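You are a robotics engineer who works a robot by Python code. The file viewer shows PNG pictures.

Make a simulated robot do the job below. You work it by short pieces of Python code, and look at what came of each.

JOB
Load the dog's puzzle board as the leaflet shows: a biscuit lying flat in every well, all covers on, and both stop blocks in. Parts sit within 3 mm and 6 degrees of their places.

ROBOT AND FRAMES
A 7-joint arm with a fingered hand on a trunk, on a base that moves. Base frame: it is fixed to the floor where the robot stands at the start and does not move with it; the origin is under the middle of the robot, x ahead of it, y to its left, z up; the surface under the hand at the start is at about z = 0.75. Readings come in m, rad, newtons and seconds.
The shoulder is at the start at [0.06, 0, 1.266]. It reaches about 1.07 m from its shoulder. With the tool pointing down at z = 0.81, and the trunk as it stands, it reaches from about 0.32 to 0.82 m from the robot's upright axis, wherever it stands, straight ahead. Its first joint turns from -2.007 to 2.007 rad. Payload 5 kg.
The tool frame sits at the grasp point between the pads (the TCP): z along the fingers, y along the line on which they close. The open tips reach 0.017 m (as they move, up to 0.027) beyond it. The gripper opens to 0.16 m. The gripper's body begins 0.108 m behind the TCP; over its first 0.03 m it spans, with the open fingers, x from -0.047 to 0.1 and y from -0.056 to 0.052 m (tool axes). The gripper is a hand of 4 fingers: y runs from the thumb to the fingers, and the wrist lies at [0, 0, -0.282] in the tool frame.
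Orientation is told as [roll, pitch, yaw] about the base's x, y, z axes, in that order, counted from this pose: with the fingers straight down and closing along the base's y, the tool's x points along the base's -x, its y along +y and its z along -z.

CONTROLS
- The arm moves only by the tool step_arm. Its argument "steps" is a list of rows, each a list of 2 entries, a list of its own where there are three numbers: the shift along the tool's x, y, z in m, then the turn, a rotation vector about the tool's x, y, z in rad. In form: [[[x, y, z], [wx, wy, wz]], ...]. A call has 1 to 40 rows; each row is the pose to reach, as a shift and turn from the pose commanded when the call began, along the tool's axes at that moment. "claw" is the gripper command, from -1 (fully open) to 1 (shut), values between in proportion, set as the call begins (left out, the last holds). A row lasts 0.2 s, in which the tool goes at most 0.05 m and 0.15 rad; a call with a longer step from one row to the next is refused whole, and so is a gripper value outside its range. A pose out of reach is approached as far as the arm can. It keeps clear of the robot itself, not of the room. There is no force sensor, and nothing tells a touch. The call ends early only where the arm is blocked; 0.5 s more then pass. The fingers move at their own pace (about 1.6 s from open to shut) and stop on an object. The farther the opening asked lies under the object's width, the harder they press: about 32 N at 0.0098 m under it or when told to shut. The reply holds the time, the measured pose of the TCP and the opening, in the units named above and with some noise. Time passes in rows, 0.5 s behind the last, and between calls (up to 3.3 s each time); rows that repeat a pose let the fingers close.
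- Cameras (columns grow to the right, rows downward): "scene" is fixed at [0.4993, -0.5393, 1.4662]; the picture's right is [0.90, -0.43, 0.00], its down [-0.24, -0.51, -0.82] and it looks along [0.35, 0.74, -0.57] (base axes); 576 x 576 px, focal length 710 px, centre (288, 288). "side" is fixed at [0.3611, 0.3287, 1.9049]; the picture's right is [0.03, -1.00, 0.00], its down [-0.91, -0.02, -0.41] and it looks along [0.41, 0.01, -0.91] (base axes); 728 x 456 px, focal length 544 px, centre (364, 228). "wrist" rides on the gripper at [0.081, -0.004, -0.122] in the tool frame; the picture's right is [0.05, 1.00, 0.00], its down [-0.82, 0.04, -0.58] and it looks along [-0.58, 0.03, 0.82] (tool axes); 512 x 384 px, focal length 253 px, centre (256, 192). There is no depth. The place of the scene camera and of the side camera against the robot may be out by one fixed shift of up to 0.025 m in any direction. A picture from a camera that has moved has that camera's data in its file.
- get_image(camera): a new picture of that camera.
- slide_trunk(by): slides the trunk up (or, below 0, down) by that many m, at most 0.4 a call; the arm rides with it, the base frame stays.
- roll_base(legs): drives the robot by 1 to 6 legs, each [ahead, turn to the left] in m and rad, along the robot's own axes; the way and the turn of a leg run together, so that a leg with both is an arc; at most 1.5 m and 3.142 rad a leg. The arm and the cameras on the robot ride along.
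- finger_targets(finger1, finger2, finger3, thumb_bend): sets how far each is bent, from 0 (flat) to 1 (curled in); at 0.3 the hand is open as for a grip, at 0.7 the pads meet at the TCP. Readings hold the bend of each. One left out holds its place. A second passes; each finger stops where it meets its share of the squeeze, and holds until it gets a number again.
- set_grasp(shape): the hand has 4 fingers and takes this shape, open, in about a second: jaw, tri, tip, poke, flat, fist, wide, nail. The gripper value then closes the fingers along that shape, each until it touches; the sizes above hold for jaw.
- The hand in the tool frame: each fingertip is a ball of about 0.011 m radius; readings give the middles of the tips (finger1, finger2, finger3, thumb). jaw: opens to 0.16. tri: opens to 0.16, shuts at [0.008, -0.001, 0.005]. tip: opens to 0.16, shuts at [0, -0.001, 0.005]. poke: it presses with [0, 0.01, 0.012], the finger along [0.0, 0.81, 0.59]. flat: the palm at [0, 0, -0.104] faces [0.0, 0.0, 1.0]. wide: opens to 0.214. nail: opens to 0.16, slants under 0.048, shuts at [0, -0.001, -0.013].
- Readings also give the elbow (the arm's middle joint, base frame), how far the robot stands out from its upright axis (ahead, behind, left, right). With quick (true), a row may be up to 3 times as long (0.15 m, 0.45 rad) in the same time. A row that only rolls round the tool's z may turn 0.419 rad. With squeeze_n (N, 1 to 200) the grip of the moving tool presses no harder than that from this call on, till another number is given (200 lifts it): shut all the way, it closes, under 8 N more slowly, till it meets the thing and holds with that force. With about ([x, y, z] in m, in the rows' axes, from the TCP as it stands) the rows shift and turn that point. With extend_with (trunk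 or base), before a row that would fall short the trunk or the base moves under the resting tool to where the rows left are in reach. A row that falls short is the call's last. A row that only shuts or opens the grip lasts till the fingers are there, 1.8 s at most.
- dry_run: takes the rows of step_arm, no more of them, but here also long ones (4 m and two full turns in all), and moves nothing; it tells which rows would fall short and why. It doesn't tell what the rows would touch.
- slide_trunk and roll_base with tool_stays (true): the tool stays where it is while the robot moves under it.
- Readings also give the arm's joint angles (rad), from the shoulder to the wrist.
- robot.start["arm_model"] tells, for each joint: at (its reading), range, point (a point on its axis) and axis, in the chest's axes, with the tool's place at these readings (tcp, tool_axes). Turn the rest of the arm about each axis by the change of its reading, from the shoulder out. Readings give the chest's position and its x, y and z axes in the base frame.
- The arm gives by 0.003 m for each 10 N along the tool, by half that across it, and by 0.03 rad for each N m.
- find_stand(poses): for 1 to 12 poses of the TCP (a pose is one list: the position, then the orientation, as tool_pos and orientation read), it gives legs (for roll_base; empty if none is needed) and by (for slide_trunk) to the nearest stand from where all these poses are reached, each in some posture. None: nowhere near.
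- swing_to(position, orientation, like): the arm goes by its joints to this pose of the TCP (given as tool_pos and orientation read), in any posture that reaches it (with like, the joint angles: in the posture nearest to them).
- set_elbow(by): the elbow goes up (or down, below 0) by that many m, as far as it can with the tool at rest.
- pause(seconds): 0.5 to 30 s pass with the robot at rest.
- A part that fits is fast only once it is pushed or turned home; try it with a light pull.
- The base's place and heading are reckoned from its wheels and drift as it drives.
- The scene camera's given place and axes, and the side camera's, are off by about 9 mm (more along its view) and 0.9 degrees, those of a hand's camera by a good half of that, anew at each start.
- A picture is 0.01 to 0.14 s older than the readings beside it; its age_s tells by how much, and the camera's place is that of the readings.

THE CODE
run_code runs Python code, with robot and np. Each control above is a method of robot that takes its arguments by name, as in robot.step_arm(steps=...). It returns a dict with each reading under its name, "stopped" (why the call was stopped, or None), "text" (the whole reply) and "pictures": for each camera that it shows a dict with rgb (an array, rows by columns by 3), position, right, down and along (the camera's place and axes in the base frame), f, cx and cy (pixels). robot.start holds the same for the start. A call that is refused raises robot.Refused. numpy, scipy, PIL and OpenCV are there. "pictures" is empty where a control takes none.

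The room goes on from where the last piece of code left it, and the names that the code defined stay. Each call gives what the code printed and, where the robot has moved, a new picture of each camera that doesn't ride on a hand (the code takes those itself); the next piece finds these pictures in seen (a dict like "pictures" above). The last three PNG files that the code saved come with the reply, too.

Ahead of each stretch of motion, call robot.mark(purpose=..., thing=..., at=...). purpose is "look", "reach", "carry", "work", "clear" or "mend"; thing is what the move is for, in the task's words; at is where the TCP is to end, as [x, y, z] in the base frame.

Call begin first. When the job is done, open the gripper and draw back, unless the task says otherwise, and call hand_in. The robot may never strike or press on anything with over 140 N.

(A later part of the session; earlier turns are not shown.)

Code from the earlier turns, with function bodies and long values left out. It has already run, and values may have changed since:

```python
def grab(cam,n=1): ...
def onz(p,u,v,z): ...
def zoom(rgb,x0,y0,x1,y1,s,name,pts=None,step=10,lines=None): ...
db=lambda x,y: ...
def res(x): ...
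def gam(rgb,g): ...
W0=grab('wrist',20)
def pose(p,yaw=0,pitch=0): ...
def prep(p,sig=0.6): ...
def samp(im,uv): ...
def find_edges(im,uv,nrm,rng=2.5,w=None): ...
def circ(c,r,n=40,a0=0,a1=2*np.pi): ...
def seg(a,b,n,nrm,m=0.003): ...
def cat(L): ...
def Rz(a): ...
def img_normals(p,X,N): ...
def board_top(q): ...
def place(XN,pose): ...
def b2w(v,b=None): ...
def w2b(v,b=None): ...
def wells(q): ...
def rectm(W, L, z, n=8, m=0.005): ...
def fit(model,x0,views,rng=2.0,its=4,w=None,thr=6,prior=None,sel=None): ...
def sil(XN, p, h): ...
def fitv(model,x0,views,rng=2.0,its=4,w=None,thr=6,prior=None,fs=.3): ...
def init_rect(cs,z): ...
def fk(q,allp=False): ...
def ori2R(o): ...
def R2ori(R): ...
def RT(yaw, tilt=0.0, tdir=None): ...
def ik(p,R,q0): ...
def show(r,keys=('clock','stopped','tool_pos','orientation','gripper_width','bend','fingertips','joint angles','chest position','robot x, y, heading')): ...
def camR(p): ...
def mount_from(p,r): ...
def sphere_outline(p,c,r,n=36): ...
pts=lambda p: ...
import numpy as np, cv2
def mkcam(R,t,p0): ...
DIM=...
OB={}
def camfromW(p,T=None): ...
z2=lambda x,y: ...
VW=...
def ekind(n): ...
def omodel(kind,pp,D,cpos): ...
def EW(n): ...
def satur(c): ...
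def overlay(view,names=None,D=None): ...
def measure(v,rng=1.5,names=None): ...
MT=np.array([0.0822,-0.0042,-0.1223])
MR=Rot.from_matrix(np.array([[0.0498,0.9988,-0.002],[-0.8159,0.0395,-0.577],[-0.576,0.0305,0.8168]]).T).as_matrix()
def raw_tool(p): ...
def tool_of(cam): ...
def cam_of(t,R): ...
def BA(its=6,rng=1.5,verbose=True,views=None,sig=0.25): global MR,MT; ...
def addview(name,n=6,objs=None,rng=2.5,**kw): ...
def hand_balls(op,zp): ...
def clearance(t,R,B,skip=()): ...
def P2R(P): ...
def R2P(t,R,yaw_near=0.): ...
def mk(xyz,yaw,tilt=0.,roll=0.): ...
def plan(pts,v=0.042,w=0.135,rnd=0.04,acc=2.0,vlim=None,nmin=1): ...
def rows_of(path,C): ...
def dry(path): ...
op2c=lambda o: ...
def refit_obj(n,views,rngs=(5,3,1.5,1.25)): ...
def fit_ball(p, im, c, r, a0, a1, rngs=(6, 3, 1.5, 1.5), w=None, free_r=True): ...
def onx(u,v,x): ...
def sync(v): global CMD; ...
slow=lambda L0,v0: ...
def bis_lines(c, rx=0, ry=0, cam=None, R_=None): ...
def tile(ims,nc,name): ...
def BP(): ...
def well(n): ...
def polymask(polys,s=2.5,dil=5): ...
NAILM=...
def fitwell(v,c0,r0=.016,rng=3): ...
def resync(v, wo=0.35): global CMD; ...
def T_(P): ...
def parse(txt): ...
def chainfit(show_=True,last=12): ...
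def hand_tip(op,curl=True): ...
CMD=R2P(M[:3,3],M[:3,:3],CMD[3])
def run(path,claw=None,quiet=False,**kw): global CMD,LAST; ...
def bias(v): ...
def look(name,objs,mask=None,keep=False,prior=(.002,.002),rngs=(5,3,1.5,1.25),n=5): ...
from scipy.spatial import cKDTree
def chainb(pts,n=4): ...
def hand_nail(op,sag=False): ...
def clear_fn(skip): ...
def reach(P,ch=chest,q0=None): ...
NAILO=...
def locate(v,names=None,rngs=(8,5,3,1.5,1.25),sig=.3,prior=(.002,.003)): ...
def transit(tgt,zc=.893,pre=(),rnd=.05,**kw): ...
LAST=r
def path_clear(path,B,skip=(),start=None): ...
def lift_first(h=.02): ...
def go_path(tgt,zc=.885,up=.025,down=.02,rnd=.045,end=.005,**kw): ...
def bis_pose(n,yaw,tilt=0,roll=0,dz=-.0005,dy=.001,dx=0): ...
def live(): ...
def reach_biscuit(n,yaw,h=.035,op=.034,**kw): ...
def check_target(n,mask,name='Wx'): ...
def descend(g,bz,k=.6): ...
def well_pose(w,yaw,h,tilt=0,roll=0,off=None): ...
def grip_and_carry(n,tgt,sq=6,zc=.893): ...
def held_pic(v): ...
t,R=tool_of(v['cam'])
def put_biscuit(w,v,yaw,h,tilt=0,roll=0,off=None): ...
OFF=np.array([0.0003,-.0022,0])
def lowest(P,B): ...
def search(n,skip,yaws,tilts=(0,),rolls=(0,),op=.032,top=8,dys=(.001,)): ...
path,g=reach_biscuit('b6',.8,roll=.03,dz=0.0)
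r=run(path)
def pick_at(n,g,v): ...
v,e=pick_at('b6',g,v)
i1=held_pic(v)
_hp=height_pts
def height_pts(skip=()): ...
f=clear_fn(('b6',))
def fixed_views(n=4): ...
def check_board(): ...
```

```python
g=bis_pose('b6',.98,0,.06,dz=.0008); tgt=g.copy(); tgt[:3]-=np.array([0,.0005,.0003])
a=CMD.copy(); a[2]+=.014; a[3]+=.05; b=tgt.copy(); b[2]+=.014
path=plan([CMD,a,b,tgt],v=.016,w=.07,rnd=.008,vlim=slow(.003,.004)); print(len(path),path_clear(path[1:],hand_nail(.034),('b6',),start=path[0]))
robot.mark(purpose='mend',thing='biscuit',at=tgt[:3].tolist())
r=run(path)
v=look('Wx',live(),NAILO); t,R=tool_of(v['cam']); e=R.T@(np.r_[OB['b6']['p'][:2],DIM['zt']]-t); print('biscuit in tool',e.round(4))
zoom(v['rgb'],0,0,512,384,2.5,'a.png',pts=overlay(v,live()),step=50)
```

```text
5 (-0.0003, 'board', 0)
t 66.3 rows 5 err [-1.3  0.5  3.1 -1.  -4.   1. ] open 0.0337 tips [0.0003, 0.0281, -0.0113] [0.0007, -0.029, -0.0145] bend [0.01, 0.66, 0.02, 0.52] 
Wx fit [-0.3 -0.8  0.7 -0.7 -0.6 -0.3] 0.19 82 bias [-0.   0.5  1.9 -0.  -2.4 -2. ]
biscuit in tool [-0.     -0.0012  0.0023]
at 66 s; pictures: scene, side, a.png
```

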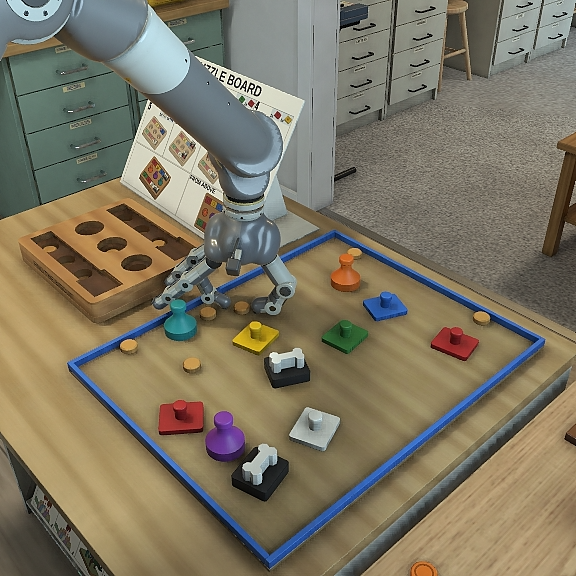

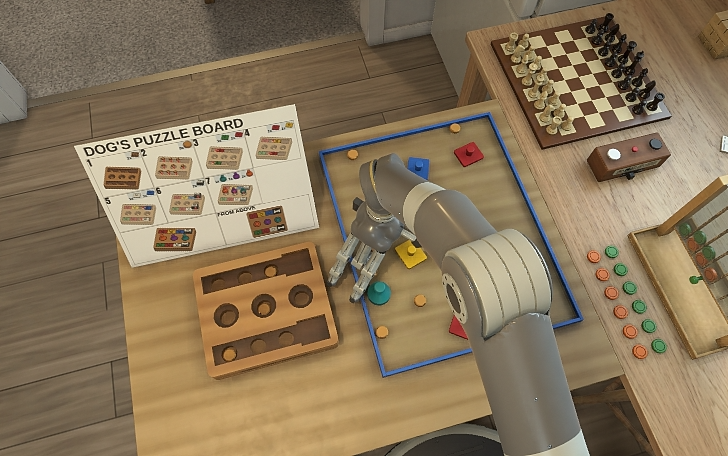

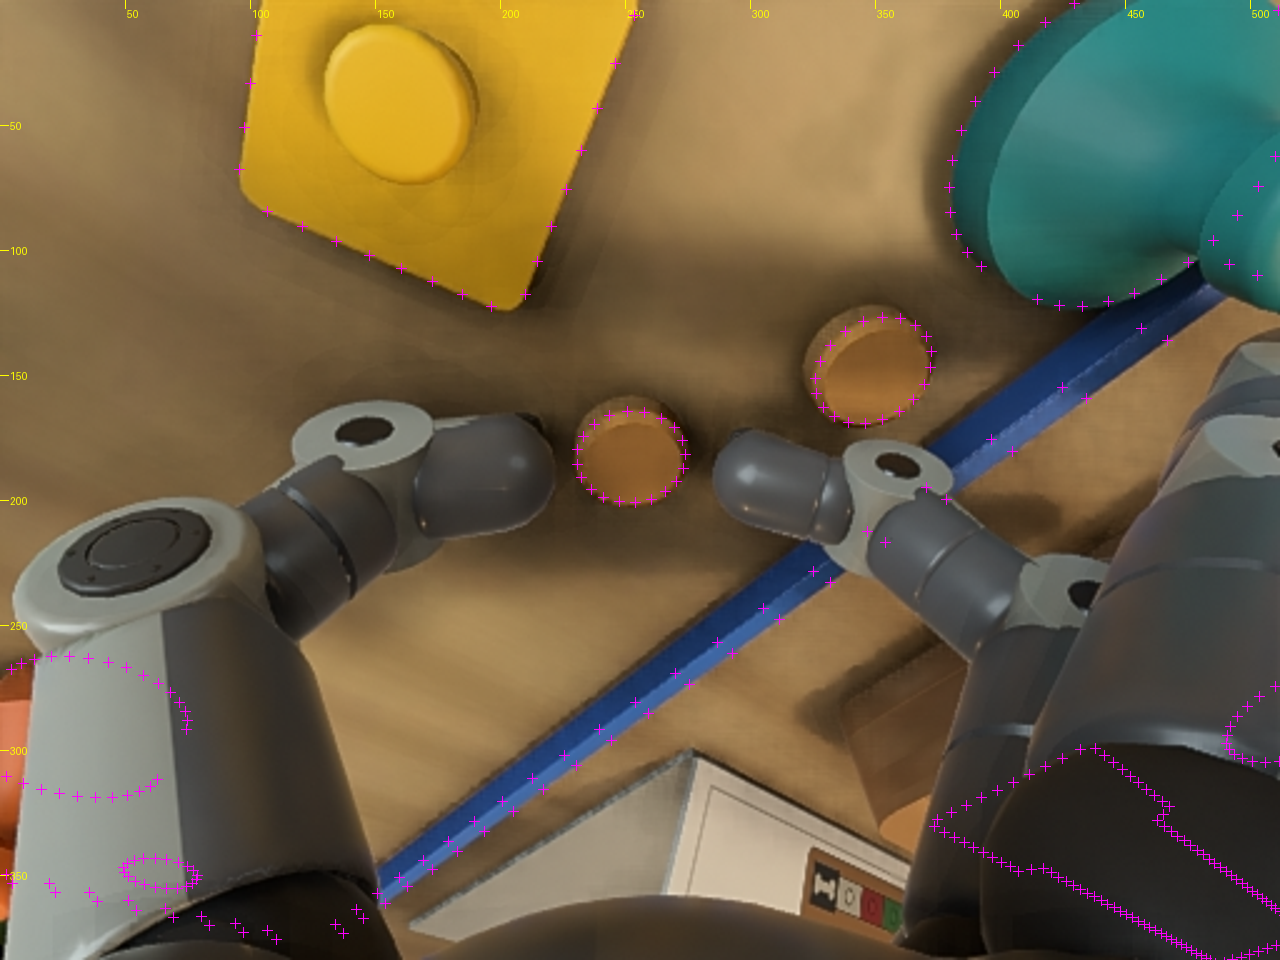

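```python
def grip_and_carry(n,tgt,sq=6,zc=.893,adj_=None,rise=.06):
    OB[n]['gone']=True
    s=CMD.copy()
    if adj_ is None: pre=np.array([s,s+[0,0,.004,0,0,0]])
    else: s[:3]+=adj_; pre=np.array([s,s,s,s+[0,0,.004,0,0,0]])
    d=tgt-s; L=np.linalg.norm(d[:2]); k=min(.3,.035/L)
    a0=s.copy(); a0[2]+=rise; a=s+d*k; a[2]=zc; b=tgt-d*k; b[2]=zc; b0=tgt.copy(); b0[2]+=.015
    pp=plan([pre[-1],a0,a,b,b0,tgt],rnd=.04,vlim=lambda P,x,L:.009 if x<.016 else(.005 if L-x<.003 else 1))
    path=np.vstack([pre,pp]); j=len(pre)+3; print('rows',len(path),path_clear(path[j:-3],hand_nail(.018)+[(np.array([x,.097,.004]),.011) for x in(-.03,.03)],start=path[j-1]),dry(path).split('\n')[0])
    robot.mark(purpose='carry',thing='biscuit',at=tgt[:3].tolist())
    return run(path,claw=1,squeeze_n=sq)
def at_well(w):
    v=look('Wy',['board'],NAILM); t,R=tool_of(v['cam']); print('biscuit vs well',((w2b(t+R@OFF,BP())-well(w))*1000).round(1),LAST['fingertips'][0],LAST['fingertips'][2])
    held_pic(v).save('a.png'); zoom(gam(v['rgb'],.8),0,0,512,384,2,'b.png',pts=overlay(v),step=50); return v
r=grip_and_carry('b6',well_pose('f1',0.29,.022,0,.09),zc=.89,adj_=np.array([0,0,-.0012]),rise=.075)
v=at_well('f1')
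```

```text
rows 16 (0.0296, 'teal', 0) every row is in reach
t 69.9 rows 16 err [-0.6  1.5  1.3 -1.  -2.  -5. ] open 0.0171 tips [-0.0003, 0.0181, -0.0115] [0.0003, -0.0244, -0.0151] bend [0.22, 0.72, 0.24, 0.55] 
Wy fit [-0.1 -0.6 -0.1 -1.5 -0.5  0.7] 0.15 113 bias [-0.4  1.2 -0.   1.9 -1.3 -6.8]
biscuit vs well [-0.1  1.3 22. ] [0.0304, 0.1013, 0.0028] [-0.03, 0.0986, 0.0044]
at 70 s; pictures: scene, side, a.png, b.png
```

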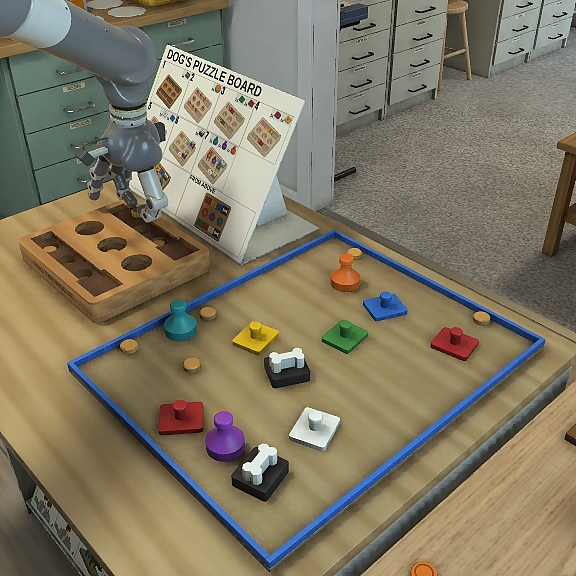

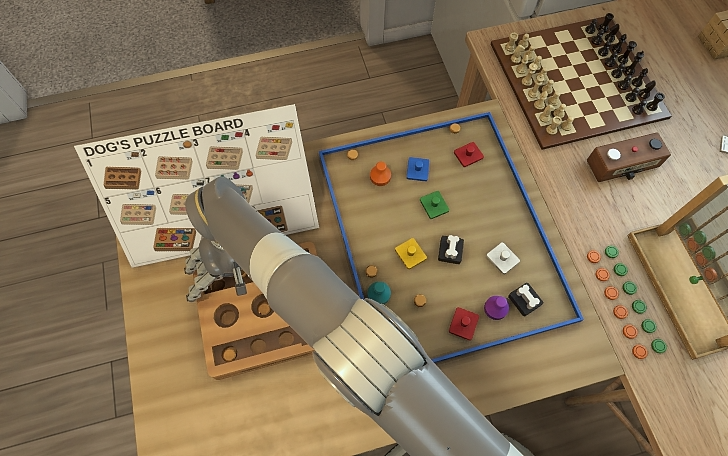

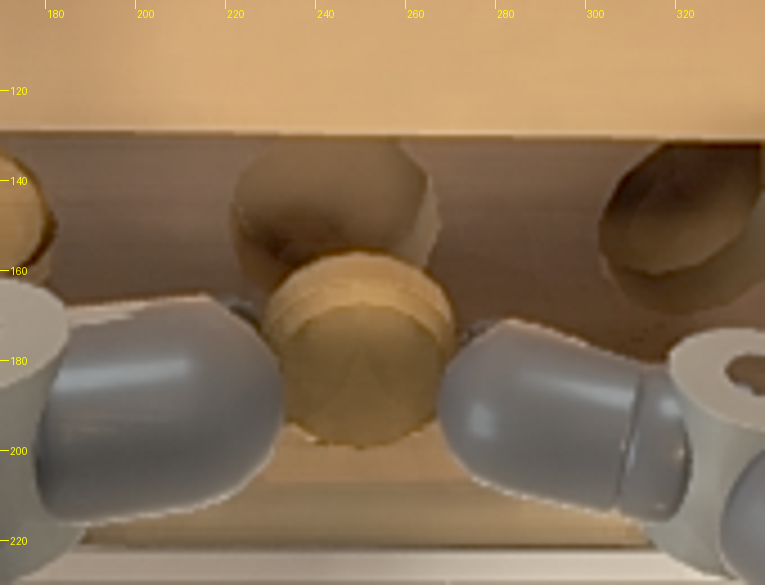

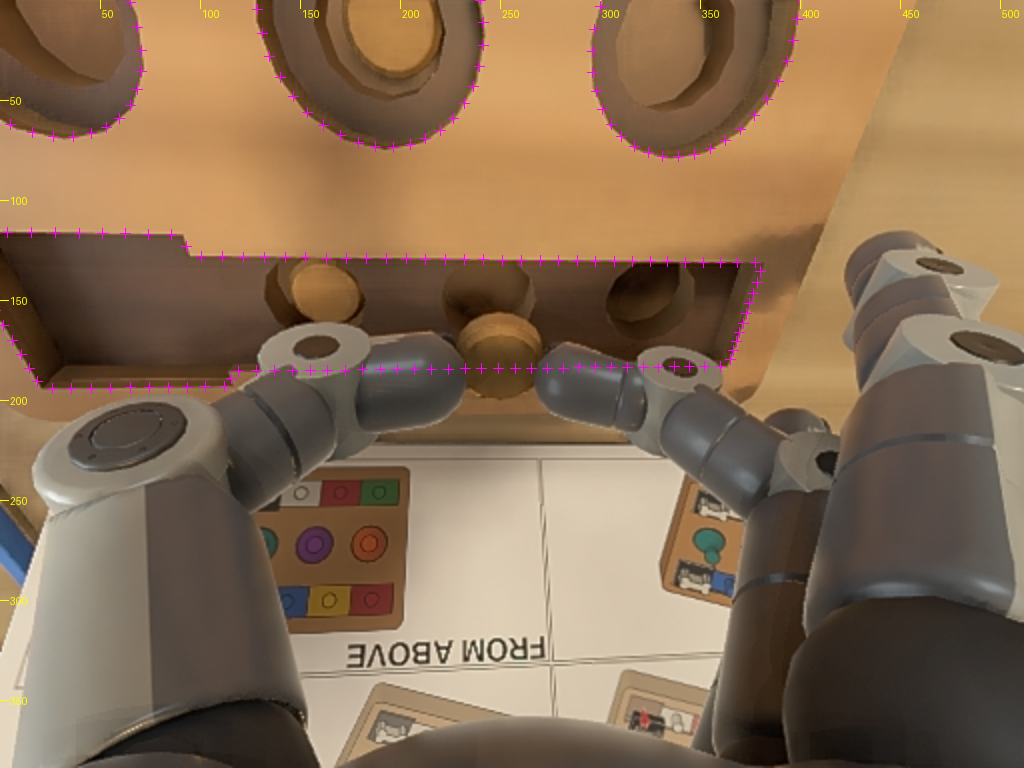

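```python
v=put_biscuit('f1',v,0.29,.0075,0,.09,off=np.array([.0008,-.0025,0]))
search('b7',('b8',),np.arange(1.1,1.4,.02),(-.15,-.1,-.05,0,.05,.1,.15),(.04,.08,.12,.16),op=.031,top=4,dys=(-.001,0,.001))
search('b8',('b7',),np.arange(2.0,-1.6,-.05),(-.1,0,.1),(0,.03,.06),top=6)
```

```text
t 70.8 rows 3 err [ 0.6  0.6  0.3  1.  -2.  -4. ] open 0.0171 tips [-0.0003, 0.0181, -0.0115] [0.0003, -0.0244, -0.0151] bend [0.22, 0.72, 0.24, 0.55] 
Wy fit [ 1.1 -0.2  0.9 -0.2 -0.4 -0.1] 0.16 100 bias [-0.6 -0.4  0.2  3.8  0.4 -6. ]
biscuit vs well [-0.6 -1.2  7.7]
t 72.3 rows 1 err [ 0.6  0.7  0.7  1.   0.  -4. ] open 0.034 tips [-0.0001, 0.0287, -0.0122] [-0.0002, -0.0301, -0.0143] bend [0.03, 0.66, 0.04, 0.51] 
Wy fit [ 1.1 -0.4  0.5 -0.3 -0.3 -0. ] 0.19 105 bias [-0.6 -0.5  0.1  3.9  0.6 -5.7]
b7 yaw 1.18 tilt 0.15 roll 0.16 dy -1.0 clear 2.6 spare-table 22.1 sag 2.6 board
b7 yaw 1.26 tilt -0.05 roll 0.16 dy -1.0 clear 3.1 spare-table 25.0 sag 3.1 board
b8 yaw 1.25 tilt -0.10 roll 0.06 dy 1.0 clear 5.8 spare-table 9.6 sag 5.8 tray
b8 yaw 1.10 tilt 0.10 roll 0.06 dy 1.0 clear 5.8 spare-table 9.6 sag 1.5 tray
b8 yaw 0.70 tilt 0.10 roll 0.06 dy 1.0 clear 4.7 spare-table 9.6 sag -3.0 tray
b8 yaw -0.80 tilt 0.00 roll 0.03 dy 1.0 clear 7.0 spare-table 8.1 sag 0.9 yellow
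b8 yaw -0.90 tilt 0.00 roll 0.06 dy 1.0 clear 6.4 spare-table 12.3 sag -0.7 yellow
b8 yaw -1.40 tilt 0.00 roll 0.06 dy 1.0 clear 6.3 spare-table 12.3 sag -0.8 yellow
at 72 s; pictures: scene, side, a.png
```

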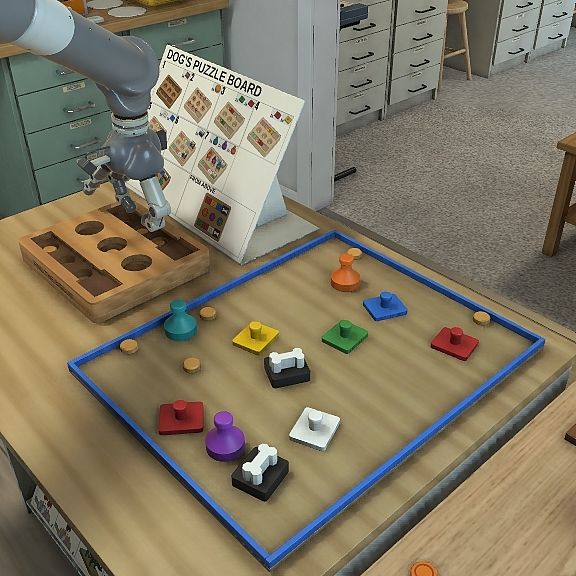

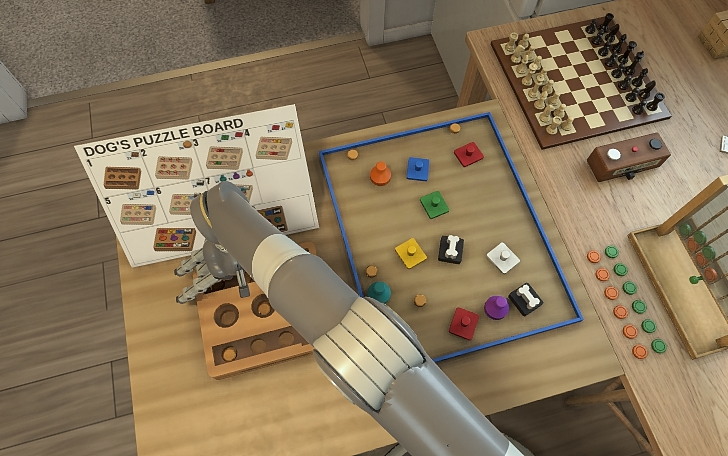

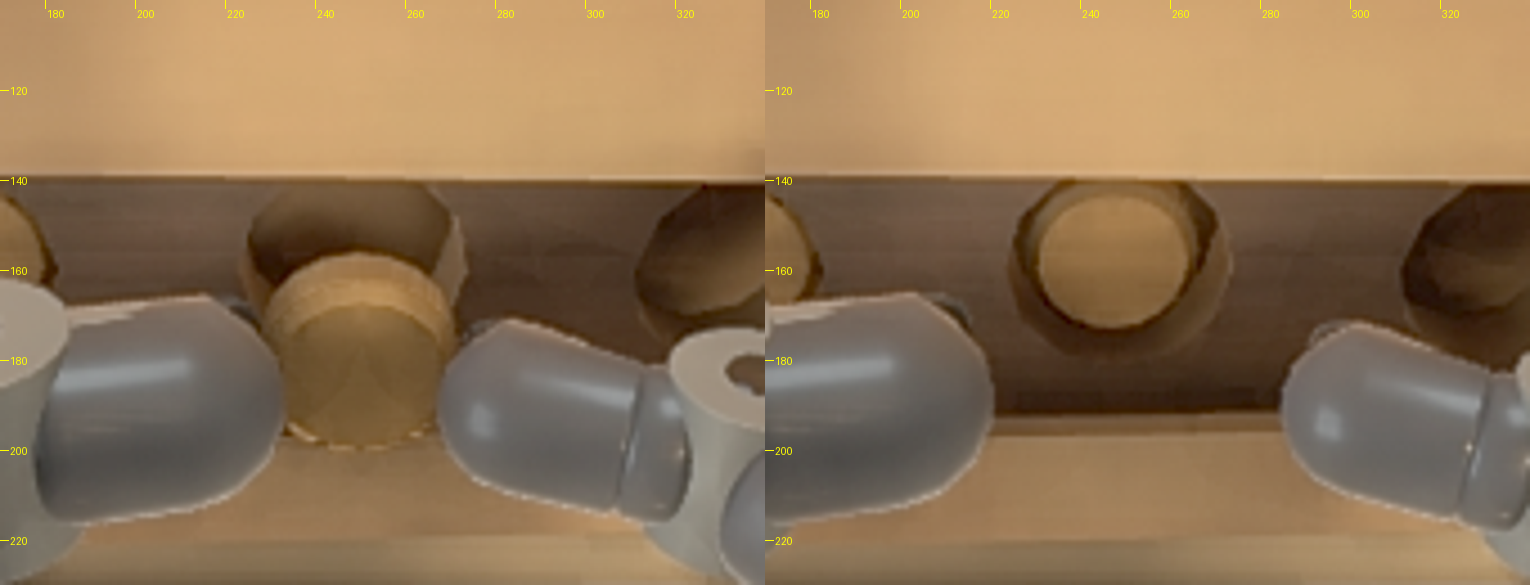

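```python
for ro in(.06,.08,.10,.12):
    search('b7',(),np.arange(1.14,1.36,.02),(-.1,-.05,0,.05,.1),(ro,),op=.028,top=1,dys=(0,.001))
f=clear_fn(('b7',))
def detail(n,P,op,sag=False):
    Pn,Ln=height_pts((n,)); B=hand_nail(op,sag); C=np.array([b[0] for b in B])@P2R(P).T+P[:3]; rr=np.array([b[1] for b in B]); out=[]
    for o in set(Ln):
        d=cKDTree(Pn[Ln==o]).query(C)[0]-rr
        if d.min()<.008: out.append((str(o),round(d.min()*1e3,1),(B[d.argmin()][0]*1e3).round().tolist()))
    return out
print(detail('b7',bis_pose('b7',1.24,0,.1,dz=.002,dy=0),.028))
```

```text
b7 yaw 1.24 tilt 0.00 roll 0.06 dy 0.0 clear 0.2 spare-table 12.3 sag -5.6 teal
b7 yaw 1.24 tilt 0.00 roll 0.08 dy 0.0 clear 0.7 spare-table 15.1 sag -3.4 board
b7 yaw 1.26 tilt -0.05 roll 0.10 dy 0.0 clear 1.3 spare-table 16.6 sag 0.6 teal
b7 yaw 1.26 tilt -0.05 roll 0.12 dy 0.0 clear 1.9 spare-table 19.4 sag 1.9 teal
[('tray', np.float64(6.4), [0.0, 36.0, -18.0]), ('teal', np.float64(1.3), [0.0, 30.0, -15.0]), ('board', np.float64(0.8), [-30.0, 124.0, -14.0])]
at 72 s; pictures: none, as the robot has not moved
```

```python
g=bis_pose('b7',1.285,-.03,.10,dz=.0015,dy=0.0,dx=.001); print(detail('b7',g,.028))
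tgt=g.copy(); tgt[2]+=.04
path=go_path(tgt,zc=.888); print('rows',len(path),path_clear(path[1:],hand_nail(.03),start=path[0]),dry(path).split('\n')[0])
print(path_clear(plan([tgt,g],v=.005),hand_nail(.028),('b7',),start=tgt))
robot.mark(purpose='reach',thing='biscuit',at=g[:3].tolist())
r=run(path,claw=op2c(.028))
v,p1=check_target('b7',NAILO)
zoom(v['rgb'],0,0,512,384,2.5,'a.png',pts=overlay(v,live()),step=50)
```

```text
[('tray', np.float64(6.0), [0.0, 36.0, -18.0]), ('teal', np.float64(1.2), [0.0, 30.0, -15.0]), ('board', np.float64(3.2), [-30.0, 124.0, -14.0])]
rows 11 (0.0125, 'teal', 9) every row is in reach
(0.0012, 'teal', 9)
t 75.0 rows 11 err [-0.1 -0.3  1.3  3.   3.   3. ] open 0.0269 tips [-0.0003, 0.0237, -0.0117] [0.0007, -0.0269, -0.0144] bend [0.02, 0.69, 0.01, 0.53] 
Wx fit [ 1.  -0.5  0.4  0.2  1.1  0.7] 0.09 176 bias [-0.5 -0.8  0.5  6.1  5.8 -1.5]
b7 seen off by [ 0.8 -0.1 -0.4] (np.float64(0.19103559606522066), 20)
at 75 s; pictures: scene, side, a.png
```

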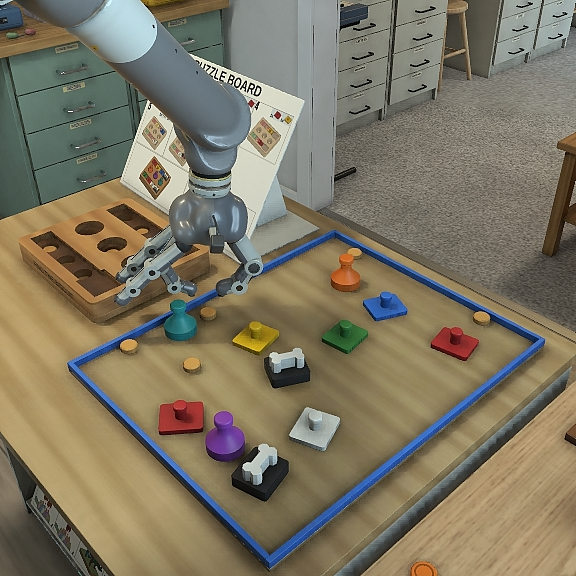

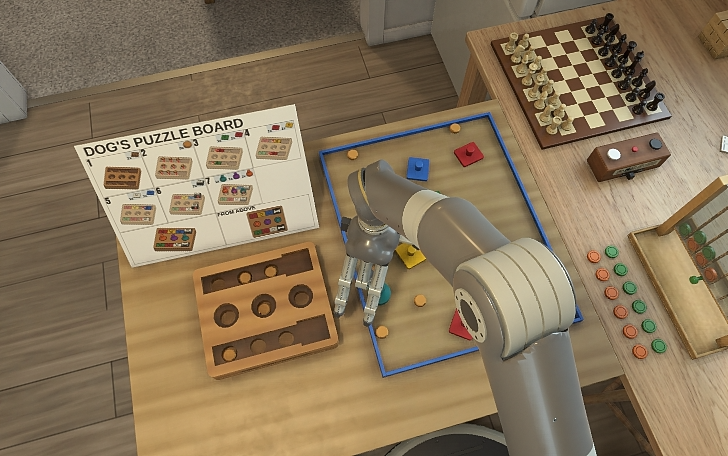

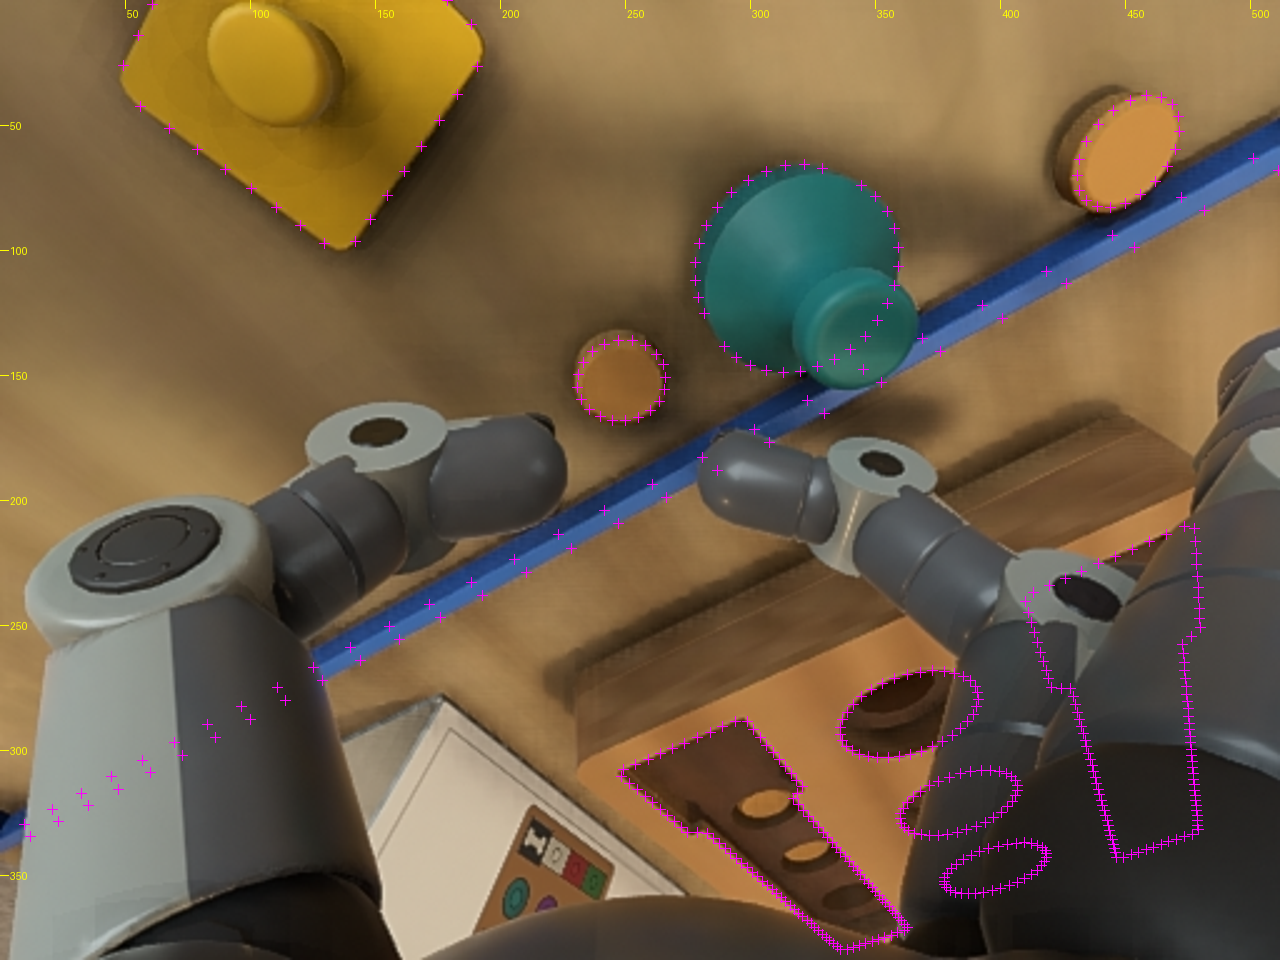

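```python
v,e=pick_at('b7',g,v)
zoom(v['rgb'],0,0,512,384,2.5,'a.png',pts=overlay(v,live()),step=50)
```

```text
t 76.2 rows 4 err [-0.6  0.6  1.5  1.   3.   1. ] open 0.0269 tips [-0.0003, 0.0237, -0.0117] [0.0007, -0.0269, -0.0144] bend [0.02, 0.69, 0.01, 0.53] 
Wx fit [-0.1 -0.4  0.7  1.8  0.1  0.7] 0.13 92 bias [-0.1  0.5  1.2  4.1  5.2 -2.6]
biscuit in tool [ 0.0019 -0.0003  0.0024]
at 76 s; pictures: scene, side, a.png
```

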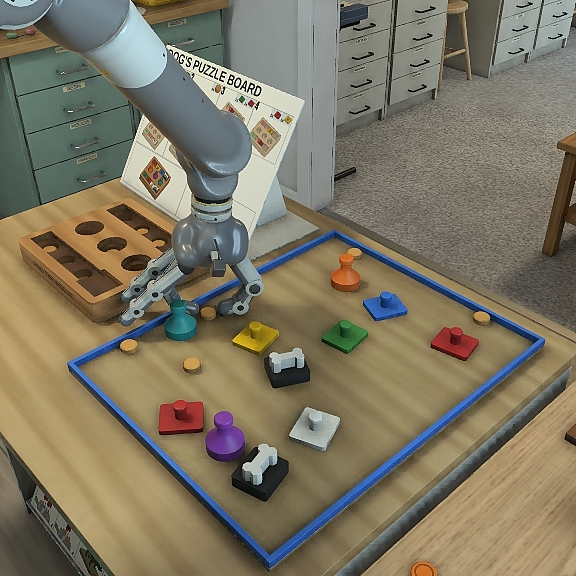

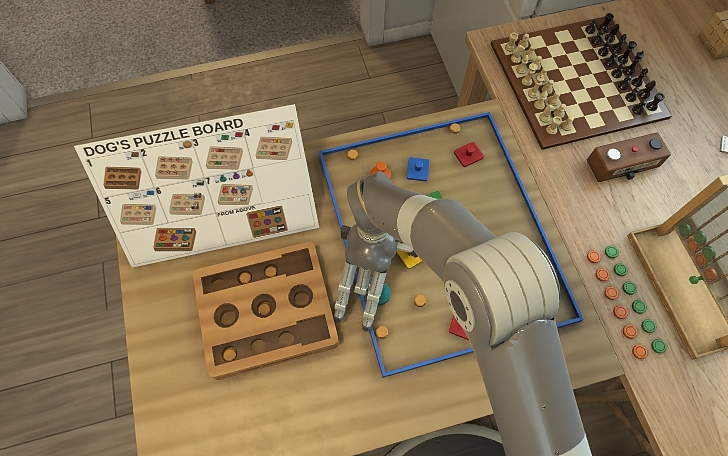

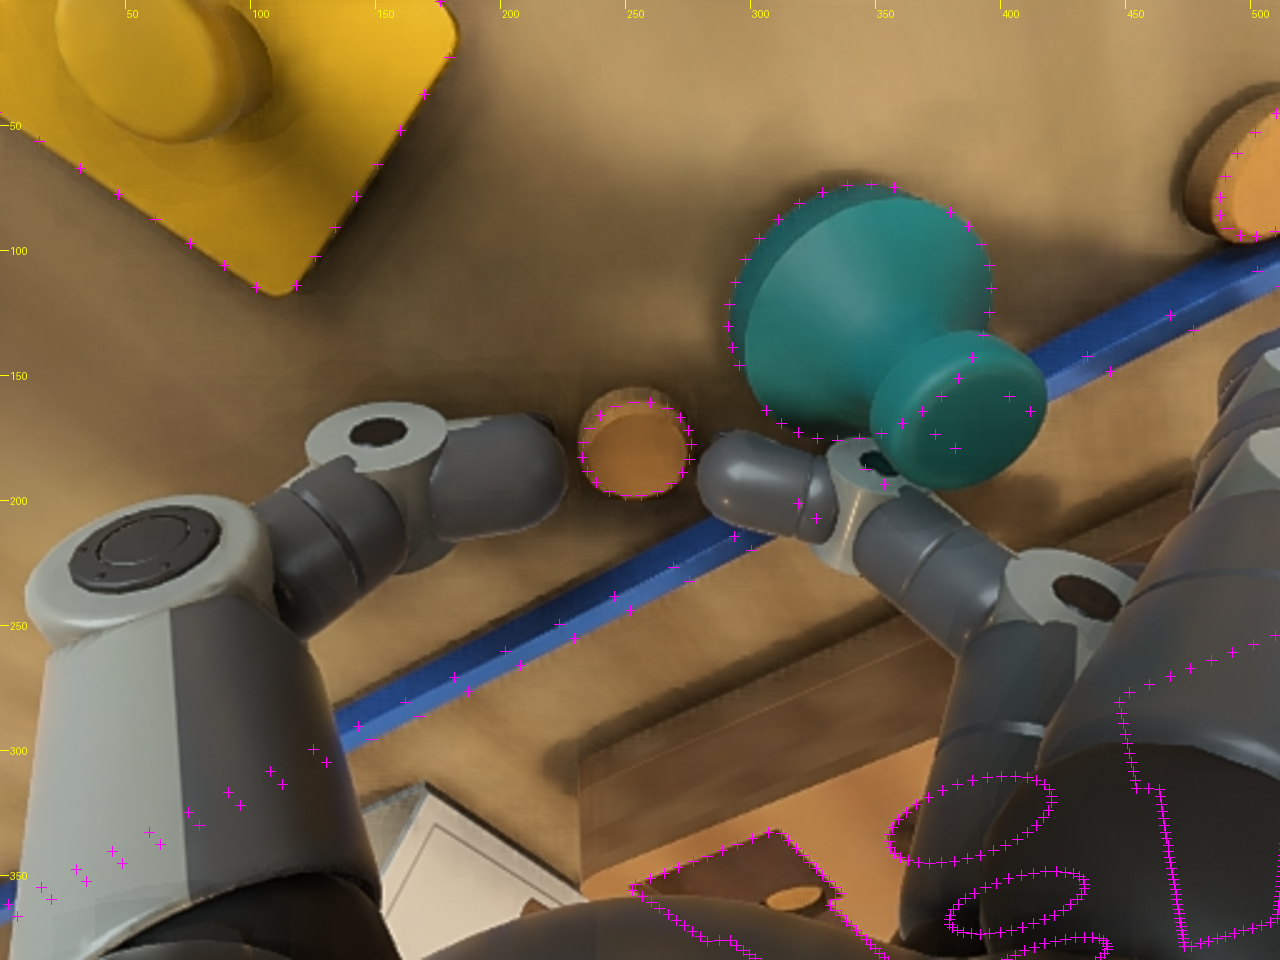

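```python
r=grip_and_carry('b7',well_pose('n1',1.35,.022,0,.0),zc=.892,adj_=P2R(CMD)@[.0012,0,0]+[0,0,-.001],rise=.085)
v=at_well('n1')
```

```text
rows 16 (0.0325, 'teal', 0) every row is in reach
t 79.9 rows 16 err [-1.2  0.   0.2 -1.  -1.   4. ] open 0.0171 tips [0.0005, 0.0192, -0.0113] [0.0006, -0.0218, -0.0141] bend [0.26, 0.71, 0.27, 0.56] 
Wy fit [ 0.8 -0.2 -0.5  0.6  0.3  0.1] 0.09 143 bias [ 0.2  0.5 -1.   0.7  0.1  0. ]
biscuit vs well [ 0.3  0.4 21. ] [0.0301, 0.0951, 0.0053] [-0.0298, 0.0944, 0.004]
at 80 s; pictures: scene, side, a.png, b.png
```

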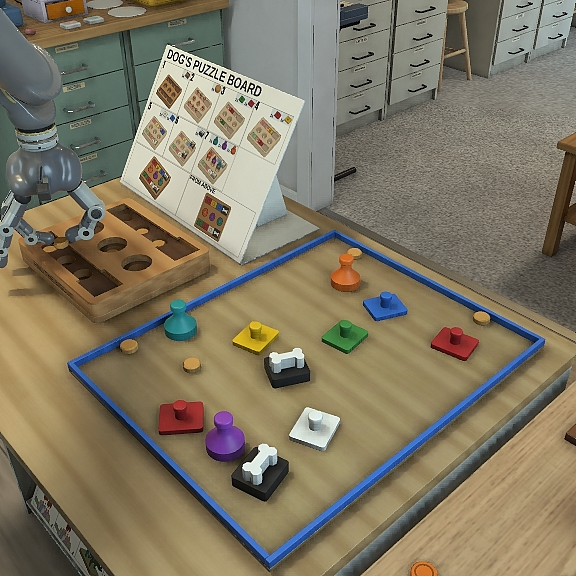

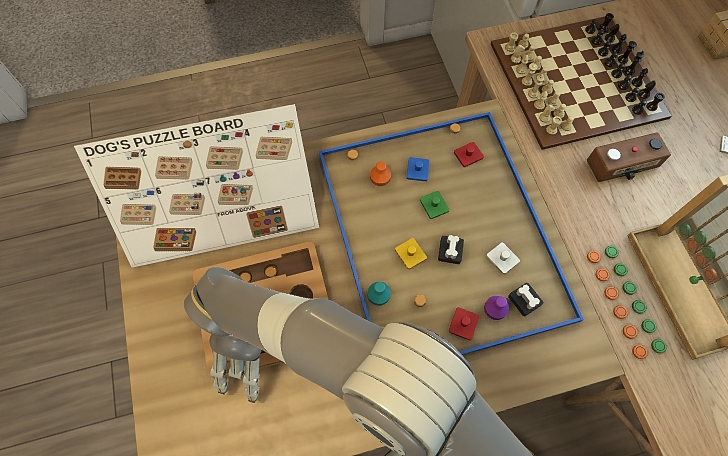

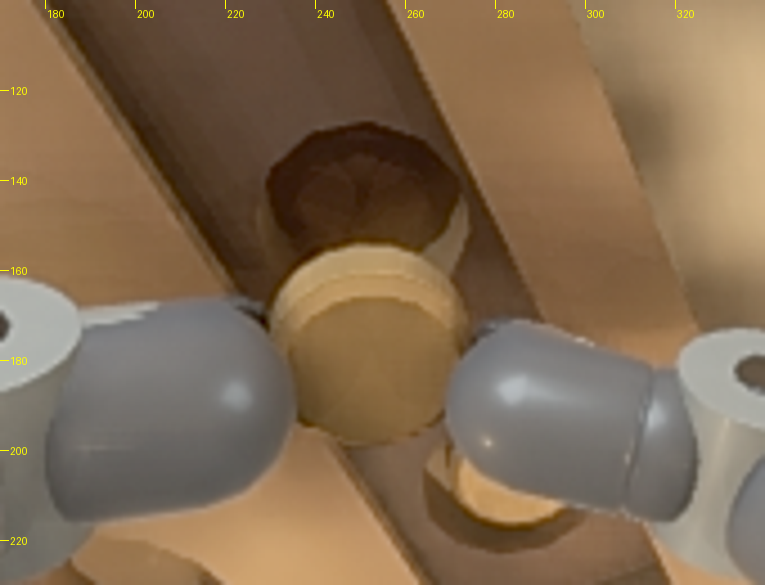

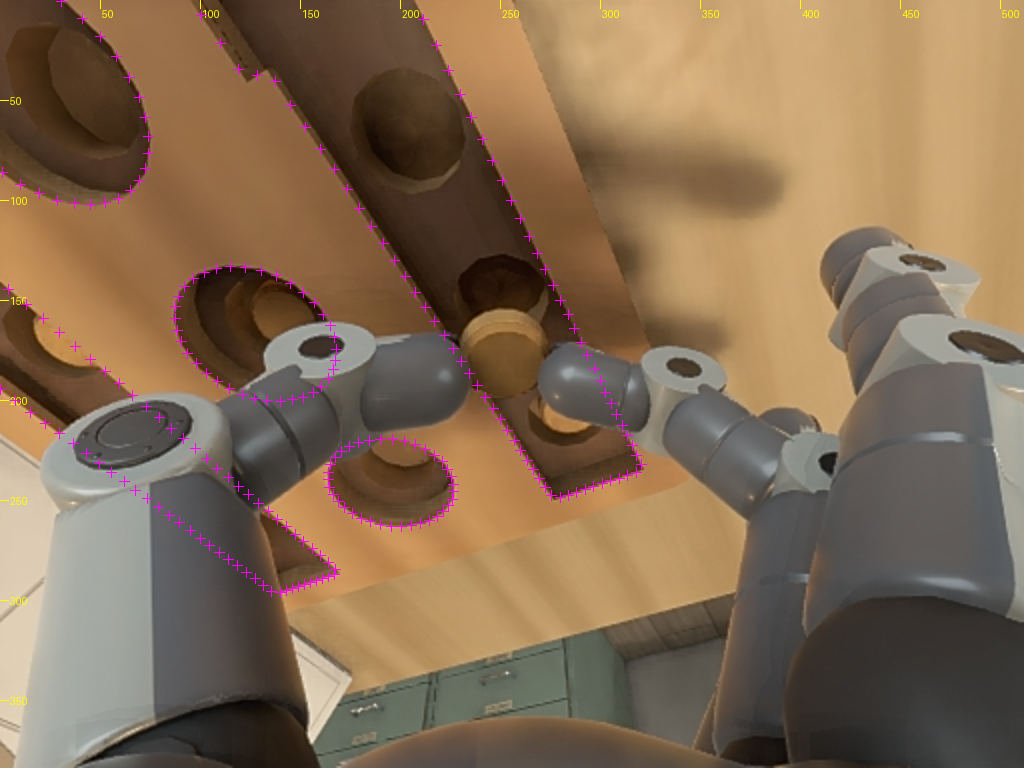

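```python
camT=mkcam(MR,MT,W0)
for uv in((249.8,178),(251.8,176.4),(249.5,179.5)): print(onz(camT,*uv,-.0018).round(4))
off=onz(camT,251.8,176.4,-.0018); off[2]=0
v=put_biscuit('n1',v,1.35,.003,0,0,off=off)
search('b9',(),np.arange(2.1,1.7,-.02),(-.2,-.15,-.1,-.05,0,.05),(0,.03,.06),op=.028,top=3,dys=(0,.001,.002))
```

```text
[ 0.0006 -0.0023 -0.0018]
[ 0.0018 -0.0012 -0.0018]
[-0.0004 -0.0024 -0.0018]
t 80.8 rows 3 err [-0.8  1.   0.2 -1.  -1.   4. ] open 0.0171 tips [0.0005, 0.0192, -0.0113] [0.0006, -0.0218, -0.0141] bend [0.26, 0.71, 0.27, 0.56] 
Wy fit [ 1.8 -1.2  0.8 -0.5 -1.4  0.9] 0.1 138 bias [ 0.1 -0.   0.6  0.8  1.1  1.8]
biscuit vs well [-0.2 -0.4  4.1]
t 82.3 rows 1 err [-0.8  1.1  0.7 -1.   1.   4. ] open 0.0337 tips [-0.0008, 0.0282, -0.0106] [0.0004, -0.0299, -0.0142] bend [0.01, 0.66, 0.01, 0.51] 
Wy fit [ 1.7 -1.2  0.1 -0.3 -1.5  0.9] 0.11 140 bias [-0.   0.1  0.4  1.4  2.4  1.6]
b9 yaw 1.96 tilt 0.00 roll 0.00 dy 2.0 clear 2.7 spare-table 3.8 sag 2.7 tray
b9 yaw 1.92 tilt -0.10 roll 0.03 dy 2.0 clear 3.2 spare-table 5.4 sag 3.2 tray
b9 yaw 1.84 tilt -0.20 roll 0.03 dy 2.0 clear 2.7 spare-table 2.5 sag 3.1 teal
at 82 s; pictures: scene, side, a.png
```

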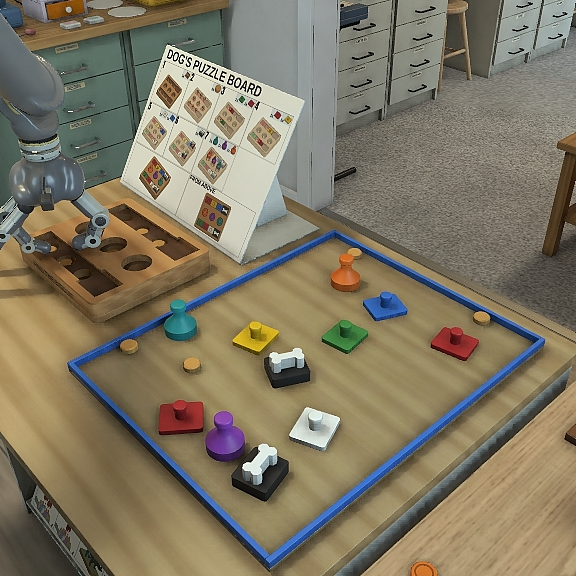

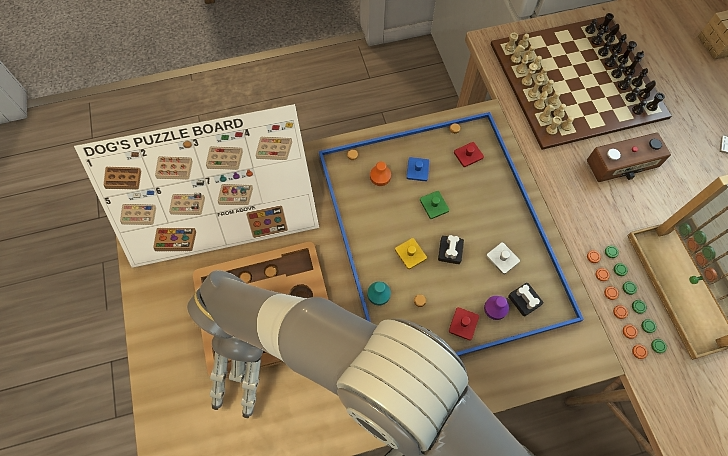

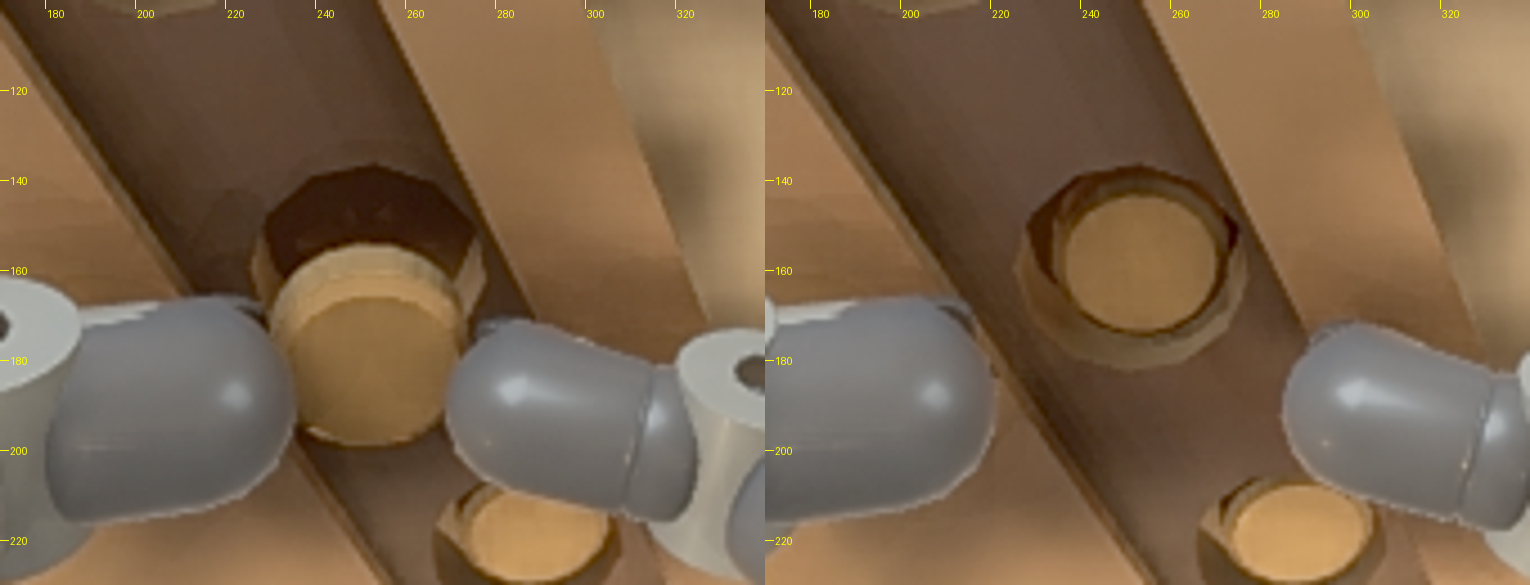

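```python
g=bis_pose('b9',1.935,-.06,.025,dz=.0003,dy=0.0015,dx=-.0003); print(detail('b9',g,.028))
tgt=g.copy(); tgt[2]+=.04
path=go_path(tgt,zc=.878); print('rows',len(path),path_clear(path[1:],hand_nail(.03),start=path[0]),dry(path))
print(path_clear(plan([tgt,g],v=.005),hand_nail(.028),('b9',),start=tgt))
d_=dry(np.vstack([path,g])); assert d_.startswith('every'),d_
robot.mark(purpose='reach',thing='biscuit',at=g[:3].tolist())
r=run(path,claw=op2c(.028)); print(r['joint angles'])
v,p1=check_target('b9',NAILO)
zoom(v['rgb'],0,0,512,384,2.5,'a.png',pts=overlay(v,live()),step=50)
```

```text
[('tray', np.float64(2.6), [0.0, -27.0, -14.0]), ('teal', np.float64(2.7), [0.0, -70.0, -62.0])]
rows 9 (0.0152, 'teal', 7) every row is in reach
fingertips at the last pose, as now bent (base frame): [[0.527, 0.211, 0.846], [0.606, 0.273, 0.839], [0.505, 0.266, 0.844], [0.66, 0.294, 0.841]]
(0.0026, 'tray', 9)
t 84.6 rows 9 err [-0.8  1.3  0.7  2.   1.  -5. ] open 0.028 tips [-0.0002, 0.0237, -0.012] [0.0001, -0.0266, -0.0139] bend [0.03, 0.68, 0.07, 0.53] 
[-0.108, 0.517, 0.225, 2.142, -0.48, 0.641, -2.793]
Wx fit [ 1.  -3.7  0.9  0.4  0.5 -1.7] 0.12 102 bias [-1.  -0.7  0.8  1.3  2.3 -5.9]
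b9 seen off by [   0.5   -0.4 -131.9] (np.float64(0.23160103675632773), 18)
at 85 s; pictures: scene, side, a.png
```

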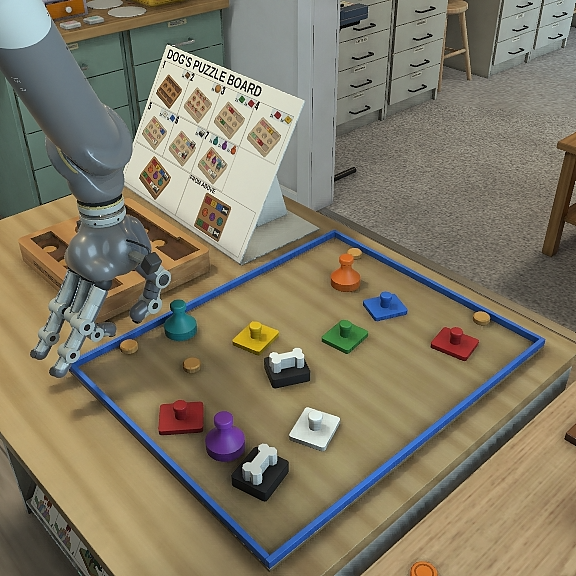

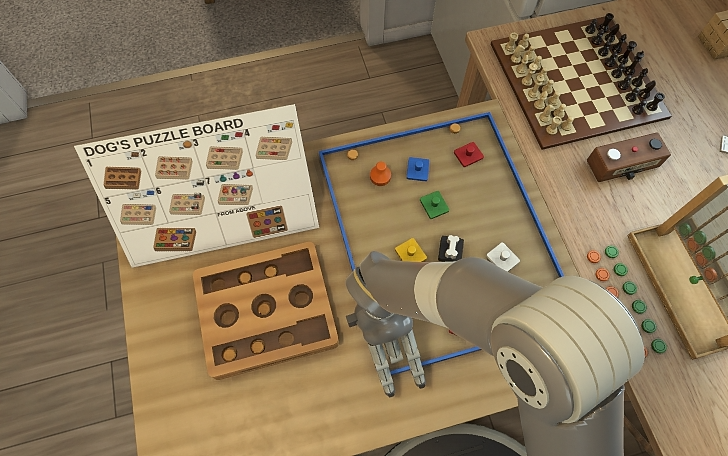

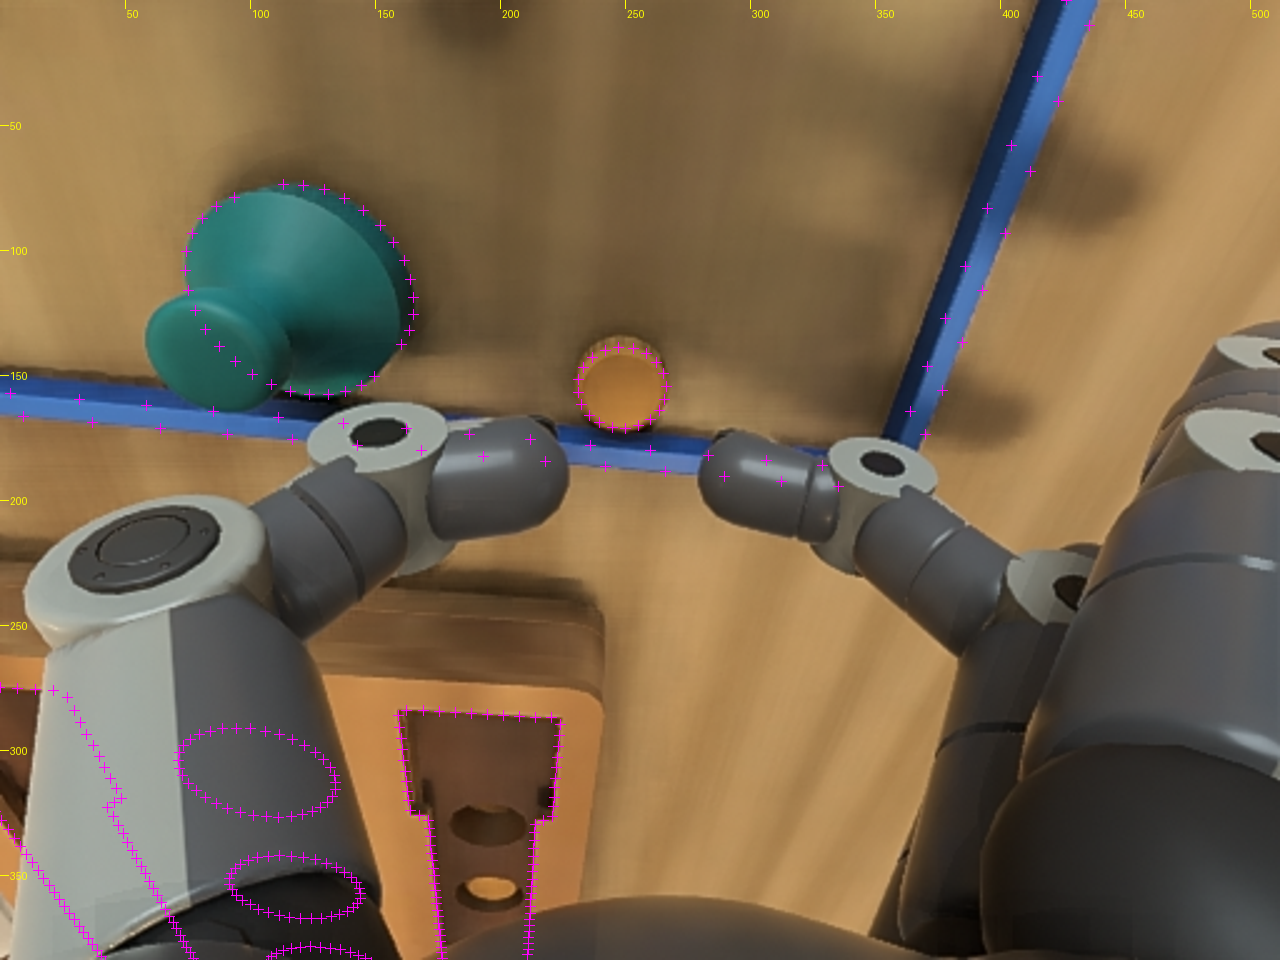

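```python
print(LAST['fingertips'])
g=bis_pose('b9',1.935,-.05,.05,dz=.0006,dy=0.0015,dx=-.0003); print(detail('b9',g,.028))
v,e=pick_at('b9',g,v); print(LAST['fingertips'])
zoom(v['rgb'],0,0,512,384,2.5,'a.png',pts=overlay(v,live()),step=50)
```

```text
[[0.0298, 0.1224, -0.0132], [-0.0002, 0.0237, -0.012], [-0.031, 0.1172, -0.0074], [0.0001, -0.0266, -0.0139]]
[('tray', np.float64(2.2), [-4.0, -49.0, -25.0]), ('teal', np.float64(1.0), [0.0, -70.0, -62.0])]
t 85.9 rows 4 err [-1.3 -0.4  1.  -0.   1.  -3. ] open 0.028 tips [-0.0002, 0.0237, -0.012] [0.0001, -0.0266, -0.0139] bend [0.02, 0.68, 0.03, 0.53] 
Wx fit [ 1.  -1.6  0.7 -0.3  0.2 -2.2] 0.23 60 bias [-0.2  0.1  1.7  2.   1.2 -3.8]
biscuit in tool [-0.     -0.001   0.0017]
[[0.0298, 0.1224, -0.0132], [-0.0002, 0.0237, -0.012], [-0.0303, 0.1219, -0.0127], [0.0001, -0.0266, -0.0139]]
at 86 s; pictures: scene, side, a.png
```

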